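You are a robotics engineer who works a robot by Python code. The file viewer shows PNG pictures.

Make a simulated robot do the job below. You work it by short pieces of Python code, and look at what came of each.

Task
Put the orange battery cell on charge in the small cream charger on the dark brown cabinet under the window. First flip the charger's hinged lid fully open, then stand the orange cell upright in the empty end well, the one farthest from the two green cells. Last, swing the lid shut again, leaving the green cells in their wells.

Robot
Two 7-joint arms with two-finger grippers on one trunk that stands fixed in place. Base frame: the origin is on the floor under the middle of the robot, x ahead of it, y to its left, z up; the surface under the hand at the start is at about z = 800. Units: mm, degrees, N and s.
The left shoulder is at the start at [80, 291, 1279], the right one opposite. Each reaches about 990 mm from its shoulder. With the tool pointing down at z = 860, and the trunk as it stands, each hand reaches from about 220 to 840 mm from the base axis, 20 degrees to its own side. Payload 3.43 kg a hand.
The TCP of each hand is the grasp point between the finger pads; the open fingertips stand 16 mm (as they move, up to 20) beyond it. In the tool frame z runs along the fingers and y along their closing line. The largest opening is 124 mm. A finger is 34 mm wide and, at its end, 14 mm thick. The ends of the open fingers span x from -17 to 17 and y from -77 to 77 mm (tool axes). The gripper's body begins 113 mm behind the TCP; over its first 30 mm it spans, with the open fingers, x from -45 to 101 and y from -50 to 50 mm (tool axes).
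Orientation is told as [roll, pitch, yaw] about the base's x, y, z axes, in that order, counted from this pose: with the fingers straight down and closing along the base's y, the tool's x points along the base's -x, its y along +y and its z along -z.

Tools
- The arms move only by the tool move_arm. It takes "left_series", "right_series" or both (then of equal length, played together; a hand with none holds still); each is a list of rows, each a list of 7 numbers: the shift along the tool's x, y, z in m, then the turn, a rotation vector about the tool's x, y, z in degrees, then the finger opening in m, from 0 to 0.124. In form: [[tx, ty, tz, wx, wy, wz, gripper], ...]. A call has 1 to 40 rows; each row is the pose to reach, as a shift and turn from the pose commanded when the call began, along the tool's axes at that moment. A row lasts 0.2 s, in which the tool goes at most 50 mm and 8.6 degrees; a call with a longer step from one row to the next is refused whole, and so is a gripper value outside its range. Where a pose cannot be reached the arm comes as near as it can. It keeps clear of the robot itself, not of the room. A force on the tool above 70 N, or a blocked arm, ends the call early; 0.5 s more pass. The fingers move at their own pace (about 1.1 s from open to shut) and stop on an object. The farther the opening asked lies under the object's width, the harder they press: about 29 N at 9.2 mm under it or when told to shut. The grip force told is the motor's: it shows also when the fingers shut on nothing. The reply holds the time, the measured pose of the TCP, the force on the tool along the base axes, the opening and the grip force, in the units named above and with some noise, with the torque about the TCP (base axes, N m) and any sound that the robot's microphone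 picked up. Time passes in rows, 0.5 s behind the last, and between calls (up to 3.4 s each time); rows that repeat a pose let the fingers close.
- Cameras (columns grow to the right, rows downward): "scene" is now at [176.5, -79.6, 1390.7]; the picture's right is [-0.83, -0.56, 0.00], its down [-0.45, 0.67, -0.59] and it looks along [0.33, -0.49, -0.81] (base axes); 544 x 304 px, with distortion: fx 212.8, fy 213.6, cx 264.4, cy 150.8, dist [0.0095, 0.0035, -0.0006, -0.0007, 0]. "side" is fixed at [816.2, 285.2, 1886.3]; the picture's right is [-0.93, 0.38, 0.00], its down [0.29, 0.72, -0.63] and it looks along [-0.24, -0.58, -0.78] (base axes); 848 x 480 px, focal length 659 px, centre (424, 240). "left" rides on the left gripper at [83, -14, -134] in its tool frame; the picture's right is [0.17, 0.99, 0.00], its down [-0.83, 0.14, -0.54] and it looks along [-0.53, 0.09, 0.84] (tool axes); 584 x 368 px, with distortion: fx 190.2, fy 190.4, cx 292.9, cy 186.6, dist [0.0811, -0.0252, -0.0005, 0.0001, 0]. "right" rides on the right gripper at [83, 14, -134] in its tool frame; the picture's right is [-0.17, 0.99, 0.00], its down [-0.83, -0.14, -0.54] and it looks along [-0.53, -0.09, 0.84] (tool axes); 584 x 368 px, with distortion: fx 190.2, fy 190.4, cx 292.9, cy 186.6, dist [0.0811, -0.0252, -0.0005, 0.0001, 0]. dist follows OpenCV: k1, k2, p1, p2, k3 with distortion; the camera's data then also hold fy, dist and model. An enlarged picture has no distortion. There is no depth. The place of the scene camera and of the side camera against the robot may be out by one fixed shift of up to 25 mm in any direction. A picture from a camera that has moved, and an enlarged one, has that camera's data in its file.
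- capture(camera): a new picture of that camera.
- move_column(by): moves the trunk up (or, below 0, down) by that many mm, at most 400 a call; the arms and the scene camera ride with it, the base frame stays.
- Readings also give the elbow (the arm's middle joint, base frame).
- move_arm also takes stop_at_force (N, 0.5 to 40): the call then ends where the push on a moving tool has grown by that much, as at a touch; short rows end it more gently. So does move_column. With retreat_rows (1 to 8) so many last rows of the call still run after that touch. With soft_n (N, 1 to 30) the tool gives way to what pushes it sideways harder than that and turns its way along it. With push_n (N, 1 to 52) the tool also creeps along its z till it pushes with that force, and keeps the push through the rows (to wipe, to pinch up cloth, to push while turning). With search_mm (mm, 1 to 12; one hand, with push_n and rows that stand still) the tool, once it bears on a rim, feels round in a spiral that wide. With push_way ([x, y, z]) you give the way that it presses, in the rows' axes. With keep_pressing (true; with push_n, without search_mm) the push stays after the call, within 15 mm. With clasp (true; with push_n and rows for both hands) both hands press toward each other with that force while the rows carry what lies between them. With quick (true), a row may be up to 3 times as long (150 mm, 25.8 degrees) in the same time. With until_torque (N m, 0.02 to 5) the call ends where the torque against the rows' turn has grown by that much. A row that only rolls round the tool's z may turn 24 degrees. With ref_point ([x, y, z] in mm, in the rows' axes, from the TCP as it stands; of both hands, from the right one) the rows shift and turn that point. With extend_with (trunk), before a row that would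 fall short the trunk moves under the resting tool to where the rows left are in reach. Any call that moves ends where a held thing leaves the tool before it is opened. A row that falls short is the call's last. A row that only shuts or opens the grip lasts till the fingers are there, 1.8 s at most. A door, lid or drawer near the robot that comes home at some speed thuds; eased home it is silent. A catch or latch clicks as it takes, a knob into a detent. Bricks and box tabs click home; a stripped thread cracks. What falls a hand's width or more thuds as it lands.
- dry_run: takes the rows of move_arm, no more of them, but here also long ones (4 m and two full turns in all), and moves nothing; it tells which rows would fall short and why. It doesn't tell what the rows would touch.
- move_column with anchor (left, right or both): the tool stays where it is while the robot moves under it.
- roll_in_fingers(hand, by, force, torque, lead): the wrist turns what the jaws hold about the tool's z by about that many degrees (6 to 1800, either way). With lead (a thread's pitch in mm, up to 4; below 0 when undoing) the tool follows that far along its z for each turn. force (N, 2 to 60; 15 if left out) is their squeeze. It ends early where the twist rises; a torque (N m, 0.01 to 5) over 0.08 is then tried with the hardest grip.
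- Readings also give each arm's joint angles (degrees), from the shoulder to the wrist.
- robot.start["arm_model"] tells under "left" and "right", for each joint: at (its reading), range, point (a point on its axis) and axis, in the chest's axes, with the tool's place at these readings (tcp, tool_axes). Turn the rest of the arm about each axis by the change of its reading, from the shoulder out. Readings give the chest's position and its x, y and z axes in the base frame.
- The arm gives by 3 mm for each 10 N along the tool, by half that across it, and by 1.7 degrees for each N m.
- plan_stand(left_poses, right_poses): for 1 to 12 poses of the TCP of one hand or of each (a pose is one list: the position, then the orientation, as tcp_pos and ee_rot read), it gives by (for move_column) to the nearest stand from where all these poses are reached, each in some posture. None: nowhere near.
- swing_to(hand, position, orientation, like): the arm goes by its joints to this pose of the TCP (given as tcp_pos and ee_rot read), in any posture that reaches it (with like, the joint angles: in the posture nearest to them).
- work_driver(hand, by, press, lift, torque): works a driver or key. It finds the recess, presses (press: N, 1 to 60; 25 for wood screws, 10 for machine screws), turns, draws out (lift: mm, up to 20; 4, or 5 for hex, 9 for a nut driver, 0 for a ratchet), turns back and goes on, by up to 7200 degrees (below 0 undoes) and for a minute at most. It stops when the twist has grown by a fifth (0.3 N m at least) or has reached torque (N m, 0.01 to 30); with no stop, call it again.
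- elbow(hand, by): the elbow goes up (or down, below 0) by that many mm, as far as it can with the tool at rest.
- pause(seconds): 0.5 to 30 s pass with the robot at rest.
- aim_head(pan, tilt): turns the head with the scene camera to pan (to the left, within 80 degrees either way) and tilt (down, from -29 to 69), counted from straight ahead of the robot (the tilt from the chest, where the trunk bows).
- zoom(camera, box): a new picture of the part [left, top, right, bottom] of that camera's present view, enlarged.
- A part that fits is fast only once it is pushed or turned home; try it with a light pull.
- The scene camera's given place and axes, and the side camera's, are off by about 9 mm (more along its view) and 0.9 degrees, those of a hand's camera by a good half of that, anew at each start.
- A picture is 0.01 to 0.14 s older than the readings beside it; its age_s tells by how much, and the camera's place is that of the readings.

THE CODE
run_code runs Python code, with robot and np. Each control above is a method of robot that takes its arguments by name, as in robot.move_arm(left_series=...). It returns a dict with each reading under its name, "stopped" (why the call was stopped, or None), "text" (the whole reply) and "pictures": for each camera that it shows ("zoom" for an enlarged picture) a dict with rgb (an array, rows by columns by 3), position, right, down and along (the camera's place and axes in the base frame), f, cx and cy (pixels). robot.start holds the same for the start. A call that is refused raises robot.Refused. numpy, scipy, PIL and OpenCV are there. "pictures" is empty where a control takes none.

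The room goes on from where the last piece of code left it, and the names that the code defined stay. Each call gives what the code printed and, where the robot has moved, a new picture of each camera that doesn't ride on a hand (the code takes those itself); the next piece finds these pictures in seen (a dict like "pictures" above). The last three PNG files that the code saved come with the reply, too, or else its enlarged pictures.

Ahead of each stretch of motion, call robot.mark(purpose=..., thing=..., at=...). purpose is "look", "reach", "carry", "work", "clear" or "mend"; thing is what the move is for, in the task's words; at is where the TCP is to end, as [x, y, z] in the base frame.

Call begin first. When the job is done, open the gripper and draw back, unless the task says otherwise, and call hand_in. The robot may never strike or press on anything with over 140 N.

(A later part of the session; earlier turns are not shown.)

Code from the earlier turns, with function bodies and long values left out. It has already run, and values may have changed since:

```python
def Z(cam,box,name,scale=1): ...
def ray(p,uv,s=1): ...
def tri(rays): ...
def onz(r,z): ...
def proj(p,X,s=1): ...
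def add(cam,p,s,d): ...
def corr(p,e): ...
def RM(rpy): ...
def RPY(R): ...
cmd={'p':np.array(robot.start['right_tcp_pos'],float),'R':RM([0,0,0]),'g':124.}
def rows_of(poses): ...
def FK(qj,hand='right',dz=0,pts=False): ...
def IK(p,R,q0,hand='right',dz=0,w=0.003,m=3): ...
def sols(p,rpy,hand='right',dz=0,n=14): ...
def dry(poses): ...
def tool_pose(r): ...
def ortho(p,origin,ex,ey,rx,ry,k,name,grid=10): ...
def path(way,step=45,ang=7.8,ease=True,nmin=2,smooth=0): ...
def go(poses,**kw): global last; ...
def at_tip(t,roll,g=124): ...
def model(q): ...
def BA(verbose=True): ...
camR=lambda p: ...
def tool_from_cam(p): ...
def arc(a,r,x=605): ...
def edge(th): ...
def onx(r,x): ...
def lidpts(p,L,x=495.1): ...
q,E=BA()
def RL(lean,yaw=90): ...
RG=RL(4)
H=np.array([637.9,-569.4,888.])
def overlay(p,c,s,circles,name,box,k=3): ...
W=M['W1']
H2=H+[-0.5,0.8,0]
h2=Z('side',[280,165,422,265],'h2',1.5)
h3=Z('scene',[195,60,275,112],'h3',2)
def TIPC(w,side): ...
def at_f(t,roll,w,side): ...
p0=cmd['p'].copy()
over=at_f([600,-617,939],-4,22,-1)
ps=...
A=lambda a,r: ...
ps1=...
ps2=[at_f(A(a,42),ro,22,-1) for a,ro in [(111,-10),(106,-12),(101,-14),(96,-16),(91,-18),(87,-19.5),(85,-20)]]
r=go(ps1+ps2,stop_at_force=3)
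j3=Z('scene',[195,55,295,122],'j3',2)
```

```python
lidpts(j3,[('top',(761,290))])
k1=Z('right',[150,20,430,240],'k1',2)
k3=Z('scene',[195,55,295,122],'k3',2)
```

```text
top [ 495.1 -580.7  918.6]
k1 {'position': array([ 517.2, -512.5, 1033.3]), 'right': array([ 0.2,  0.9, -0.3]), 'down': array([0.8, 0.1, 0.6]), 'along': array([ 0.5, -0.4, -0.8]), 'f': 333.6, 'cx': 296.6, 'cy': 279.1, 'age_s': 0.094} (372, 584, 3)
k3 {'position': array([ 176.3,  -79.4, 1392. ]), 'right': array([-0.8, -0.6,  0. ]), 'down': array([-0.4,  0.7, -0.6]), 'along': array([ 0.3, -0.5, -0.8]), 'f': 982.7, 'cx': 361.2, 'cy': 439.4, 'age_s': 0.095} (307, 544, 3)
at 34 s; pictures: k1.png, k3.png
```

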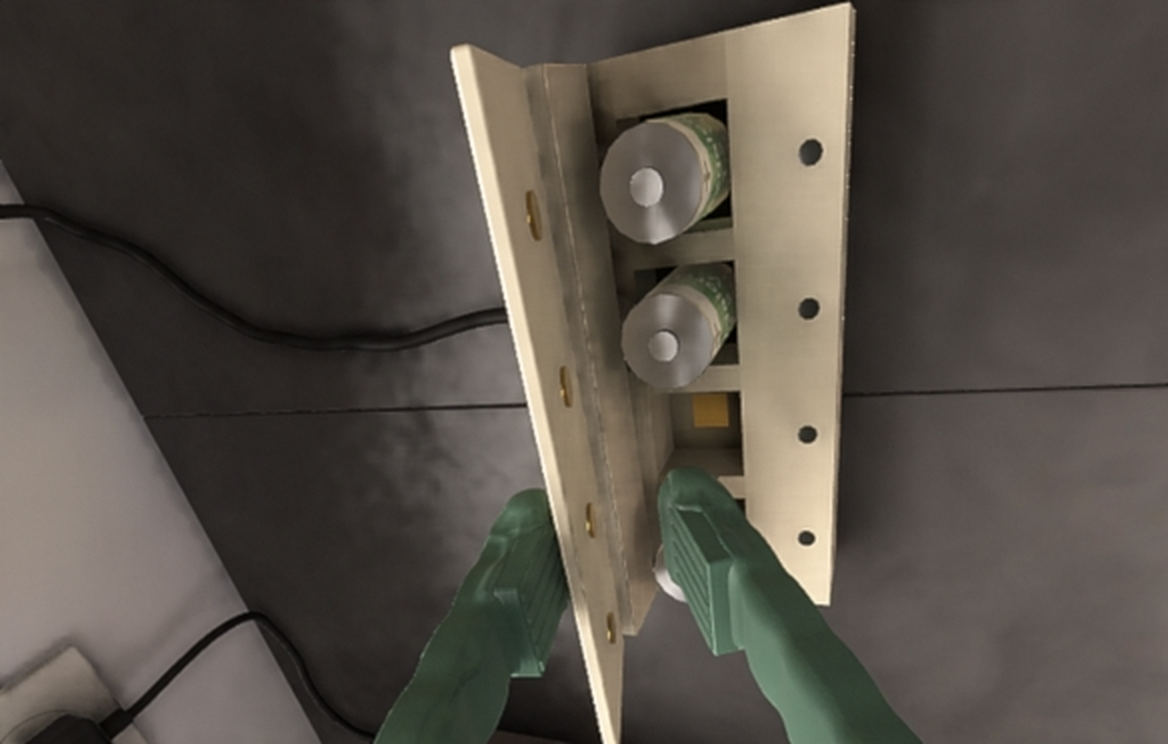

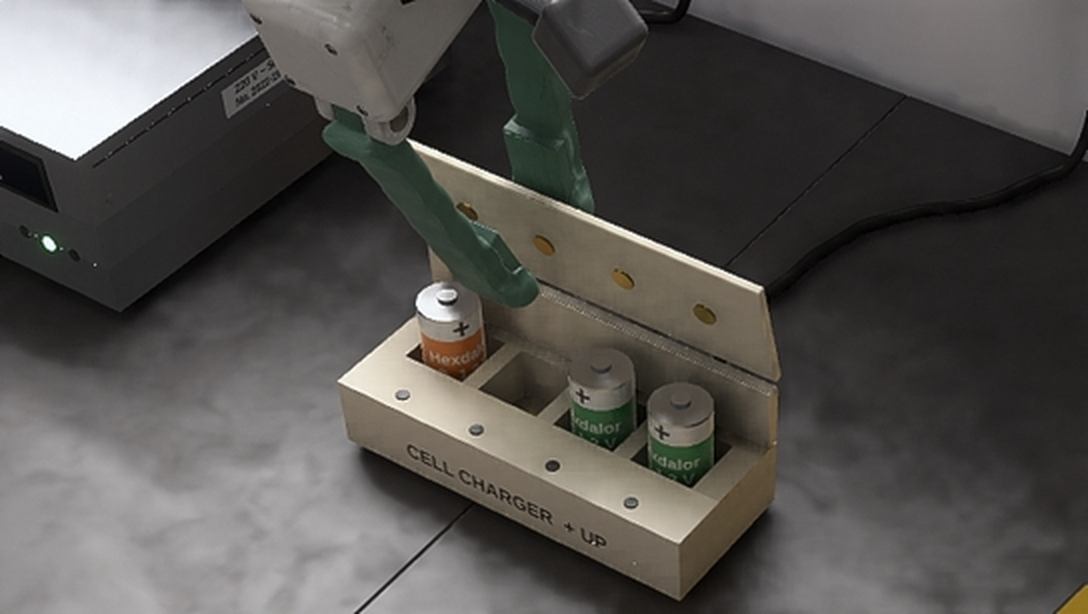

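```python
ps=[at_f(A(a,rr),-20,22,-1) for a,rr in [(81,42),(75,42),(68.5,42),(62,42),(55.5,42),(49,42),(42.5,42),(36,41.5),(30,41.5),(25,41),(21.5,41),(19,41),(17.2,41),(15.9,41),(14.9,41),(14,41),(13.2,41),(12.5,41)]]
robot.mark(purpose='work',thing="charger's hinged lid",at=[float(v) for v in ps[-1][0]])
r=go(ps,stop_at_force=2.5)
m1=Z('right',[110,20,430,240],'m1',2)
m3=Z('scene',[205,72,295,123],'m3',2)
m2=Z('side',[310,175,450,275],'m2')
```

```text
aim [ 600.  -534.5  880.4] [-20.   0.   0.] 18 rows; stopped: stopped in row 18 (right hand): the force on the tool changed by as much as was asked; the commanded pose now lies on the row's line, as far along as the tool got
time: 37.8
right_tcp_pos: [599.9, -533.7, 878.8]
right_ee_rot: [-19.7, 0.0, 0.2]
right_ft_force: [-0.4, -0.4, 0.0]
right_wrist_torque: [-0.01, -0.01, -0.02]
right_width: 23.7
right_gripper_force: 0.1
right_joint angles: [-48.7, 139.1, 46.5, 81.9, -69.3, -0.9, 130.0]
right_elbow: [381.4, -524.5, 1326.6]
right joints allow a turn about the tool's z of: [50.0, -310.0]
trunk travel left (down, up): [-436.0, 154.0]
chest position: [61.3, 0.5, 1290.0]
chest axes: [[0.8784, 0.0, -0.4779], [0.0, 1.0, 0.0], [0.4779, 0.0, 0.8784]]
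head pan, tilt: [-56.2, 53.7]
heard: click
stopped in row 18 (right hand): the force on the tool changed by as much as was asked; the commanded pose now lies on the row's line, as far along as the tool got
m1 {'position': array([ 514.9, -476.1, 1002.1]), 'right': array([ 0.2,  0.9, -0.3]), 'down': array([0.8, 0.1, 0.6]), 'along': array([ 0.5, -0.4, -0.8]), 'f': 333.7, 'cx': 328.5, 'cy': 279.1, 'age_s': 0.091} (372, 584, 3)
m3 {'position': array([ 176.1,  -79.6, 1392. ]), 'right': array([-0.8, -0.6,  0. ]), 'down': array([-0.4,  0.7, -0.6]), 'along': array([ 0.3, -0.5, -0.8]), 'f': 1287.6, 'cx': 358.8, 'cy': 474.2, 'age_s': 0.091} (307, 544, 3)
m2 {'position': array([ 816.2,  285.2, 1886.3]), 'right': array([-0.9,  0.4,  0. ]), 'down': array([ 0.3,  0.7, -0.6]), 'along': array([-0.2, -0.6, -0.8]), 'f': 3165.1, 'cx': 635.2, 'cy': 312.0, 'age_s': 0.072} (480, 848, 3)
at 38 s; pictures: scene, side, m1.png, m3.png, m2.png
```

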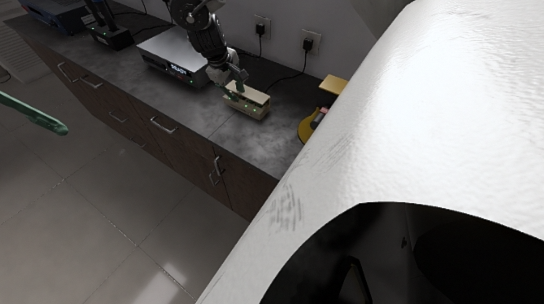

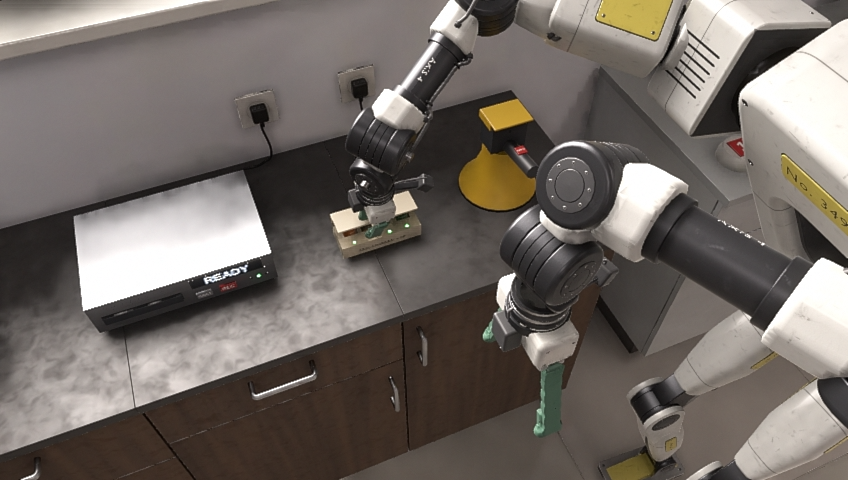

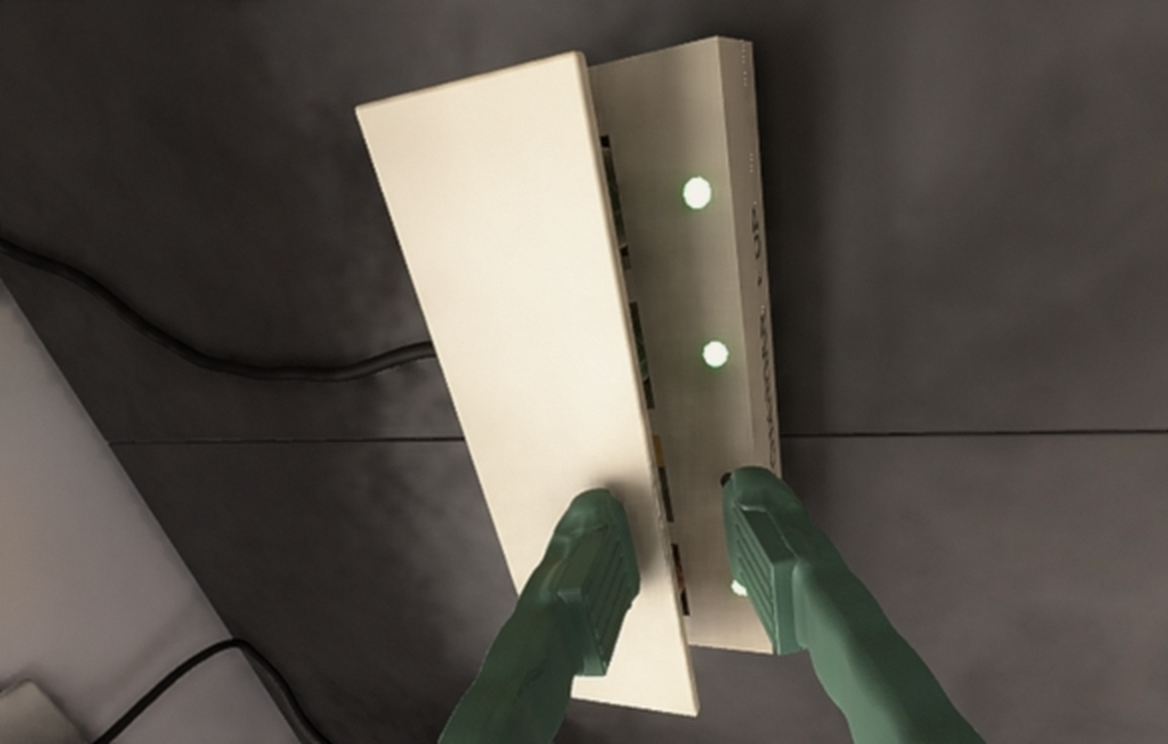

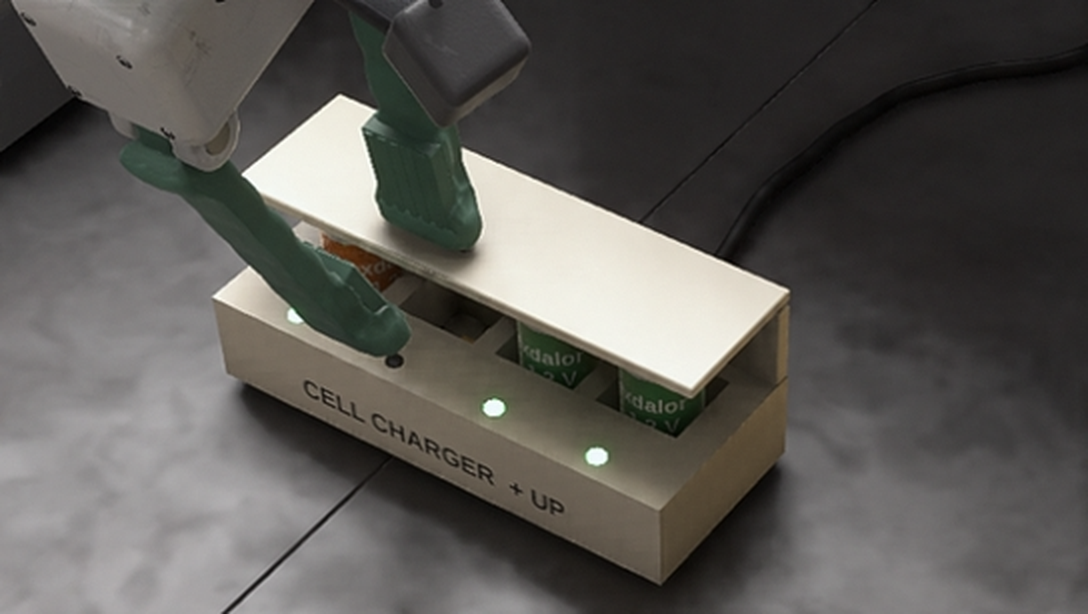

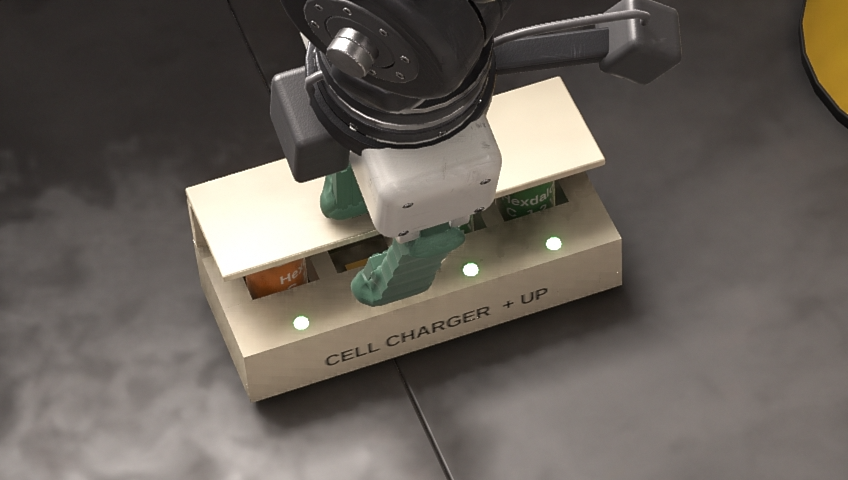

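```python
p0=cmd['p'].copy();cmd['g']=23.7
end=[560,-515,1060]
ps=path([(p0+[0,10,50],cmd['R'],23.7),(end,RM([0,0,0]),124)],step=36,smooth=1)
robot.mark(purpose='clear',thing="charger's hinged lid",at=end)
r=go(ps)
n3=Z('scene',[205,72,295,123],'n3',2)
n2=Z('side',[310,175,450,275],'n2')
```

```text
aim [ 560. -515. 1060.] [-0.  0.  0.] 8 rows; stopped: None
time: 39.8
right_tcp_pos: [558.7, -515.0, 1061.2]
right_ee_rot: [-0.4, -0.3, 0.0]
right_ft_force: [0.5, 0.3, 1.6]
right_wrist_torque: [0.0, -0.01, -0.02]
right_width: 123.7
right_gripper_force: 0.1
right_joint angles: [-17.2, 130.0, 35.5, 92.9, -70.9, 25.3, 124.1]
right_elbow: [287.6, -574.9, 1443.9]
right joints allow a turn about the tool's z of: [50.0, -310.0]
trunk travel left (down, up): [-436.0, 154.0]
chest position: [61.5, -1.2, 1289.2]
chest axes: [[0.8789, 0.0001, -0.4769], [0.0, 1.0, 0.0002], [0.4769, -0.0002, 0.8789]]
head pan, tilt: [-56.2, 53.7]
n3 {'position': array([ 175.6,  -79.9, 1392.8]), 'right': array([-0.8, -0.6, -0. ]), 'down': array([-0.4,  0.7, -0.6]), 'along': array([ 0.3, -0.5, -0.8]), 'f': 1287.6, 'cx': 358.8, 'cy': 474.2, 'age_s': 0.074} (307, 544, 3)
n2 {'position': array([ 816.2,  285.2, 1886.3]), 'right': array([-0.9,  0.4,  0. ]), 'down': array([ 0.3,  0.7, -0.6]), 'along': array([-0.2, -0.6, -0.8]), 'f': 3165.1, 'cx': 635.2, 'cy': 312.0, 'age_s': 0.088} (480, 848, 3)
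at 40 s; pictures: scene, side, n3.png, n2.png
```

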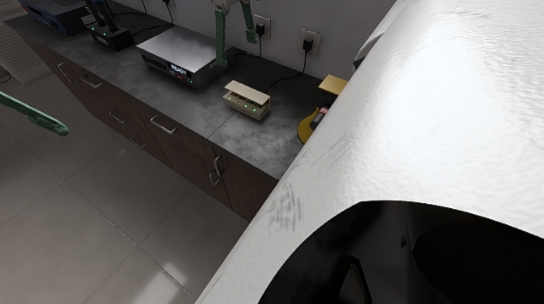

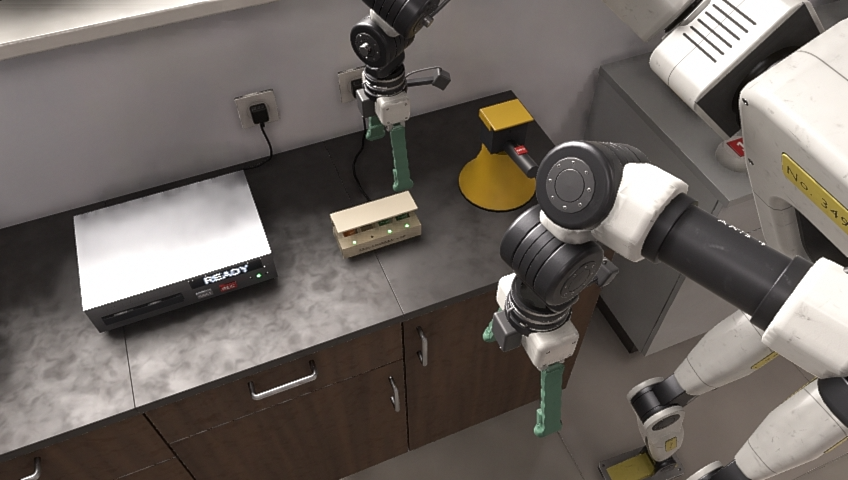

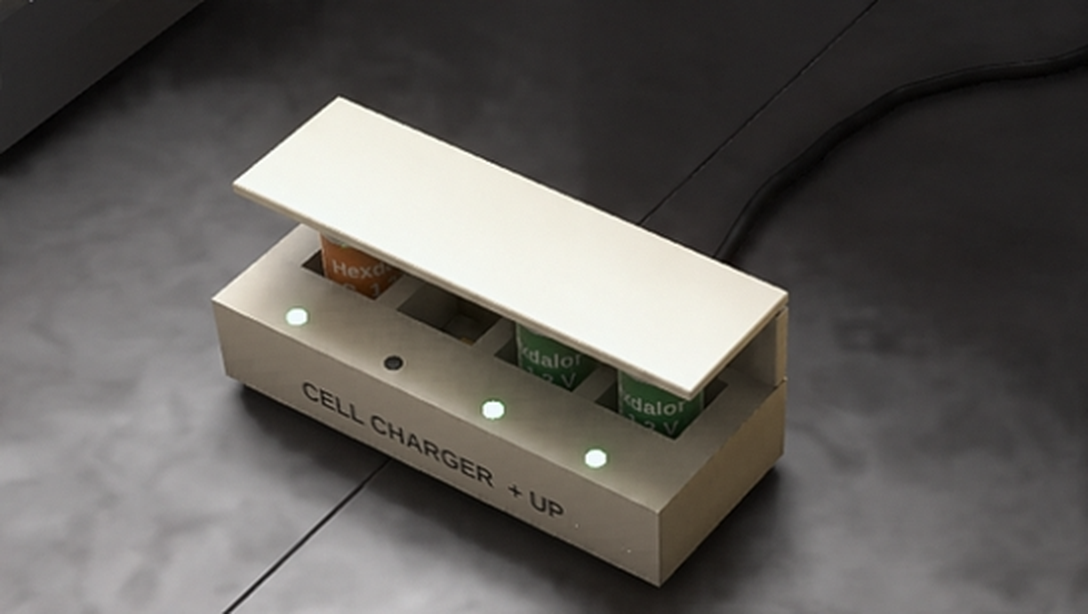

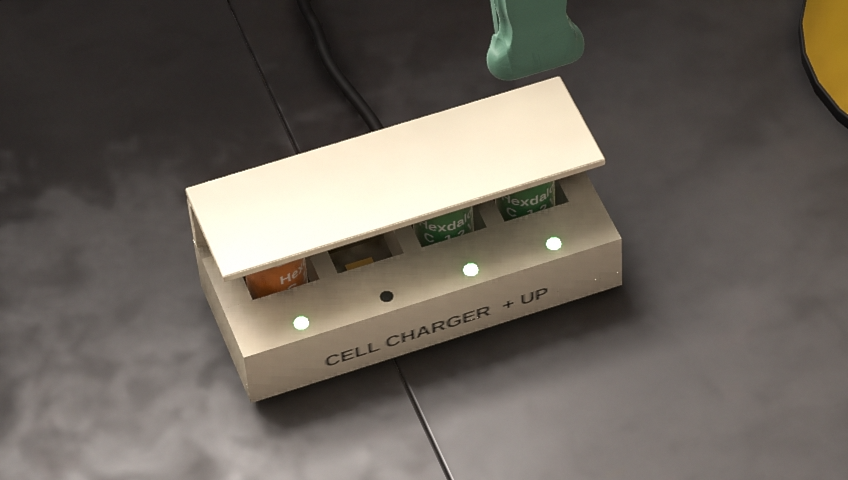

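Request:
hand_in()

```text
Handed in.
```

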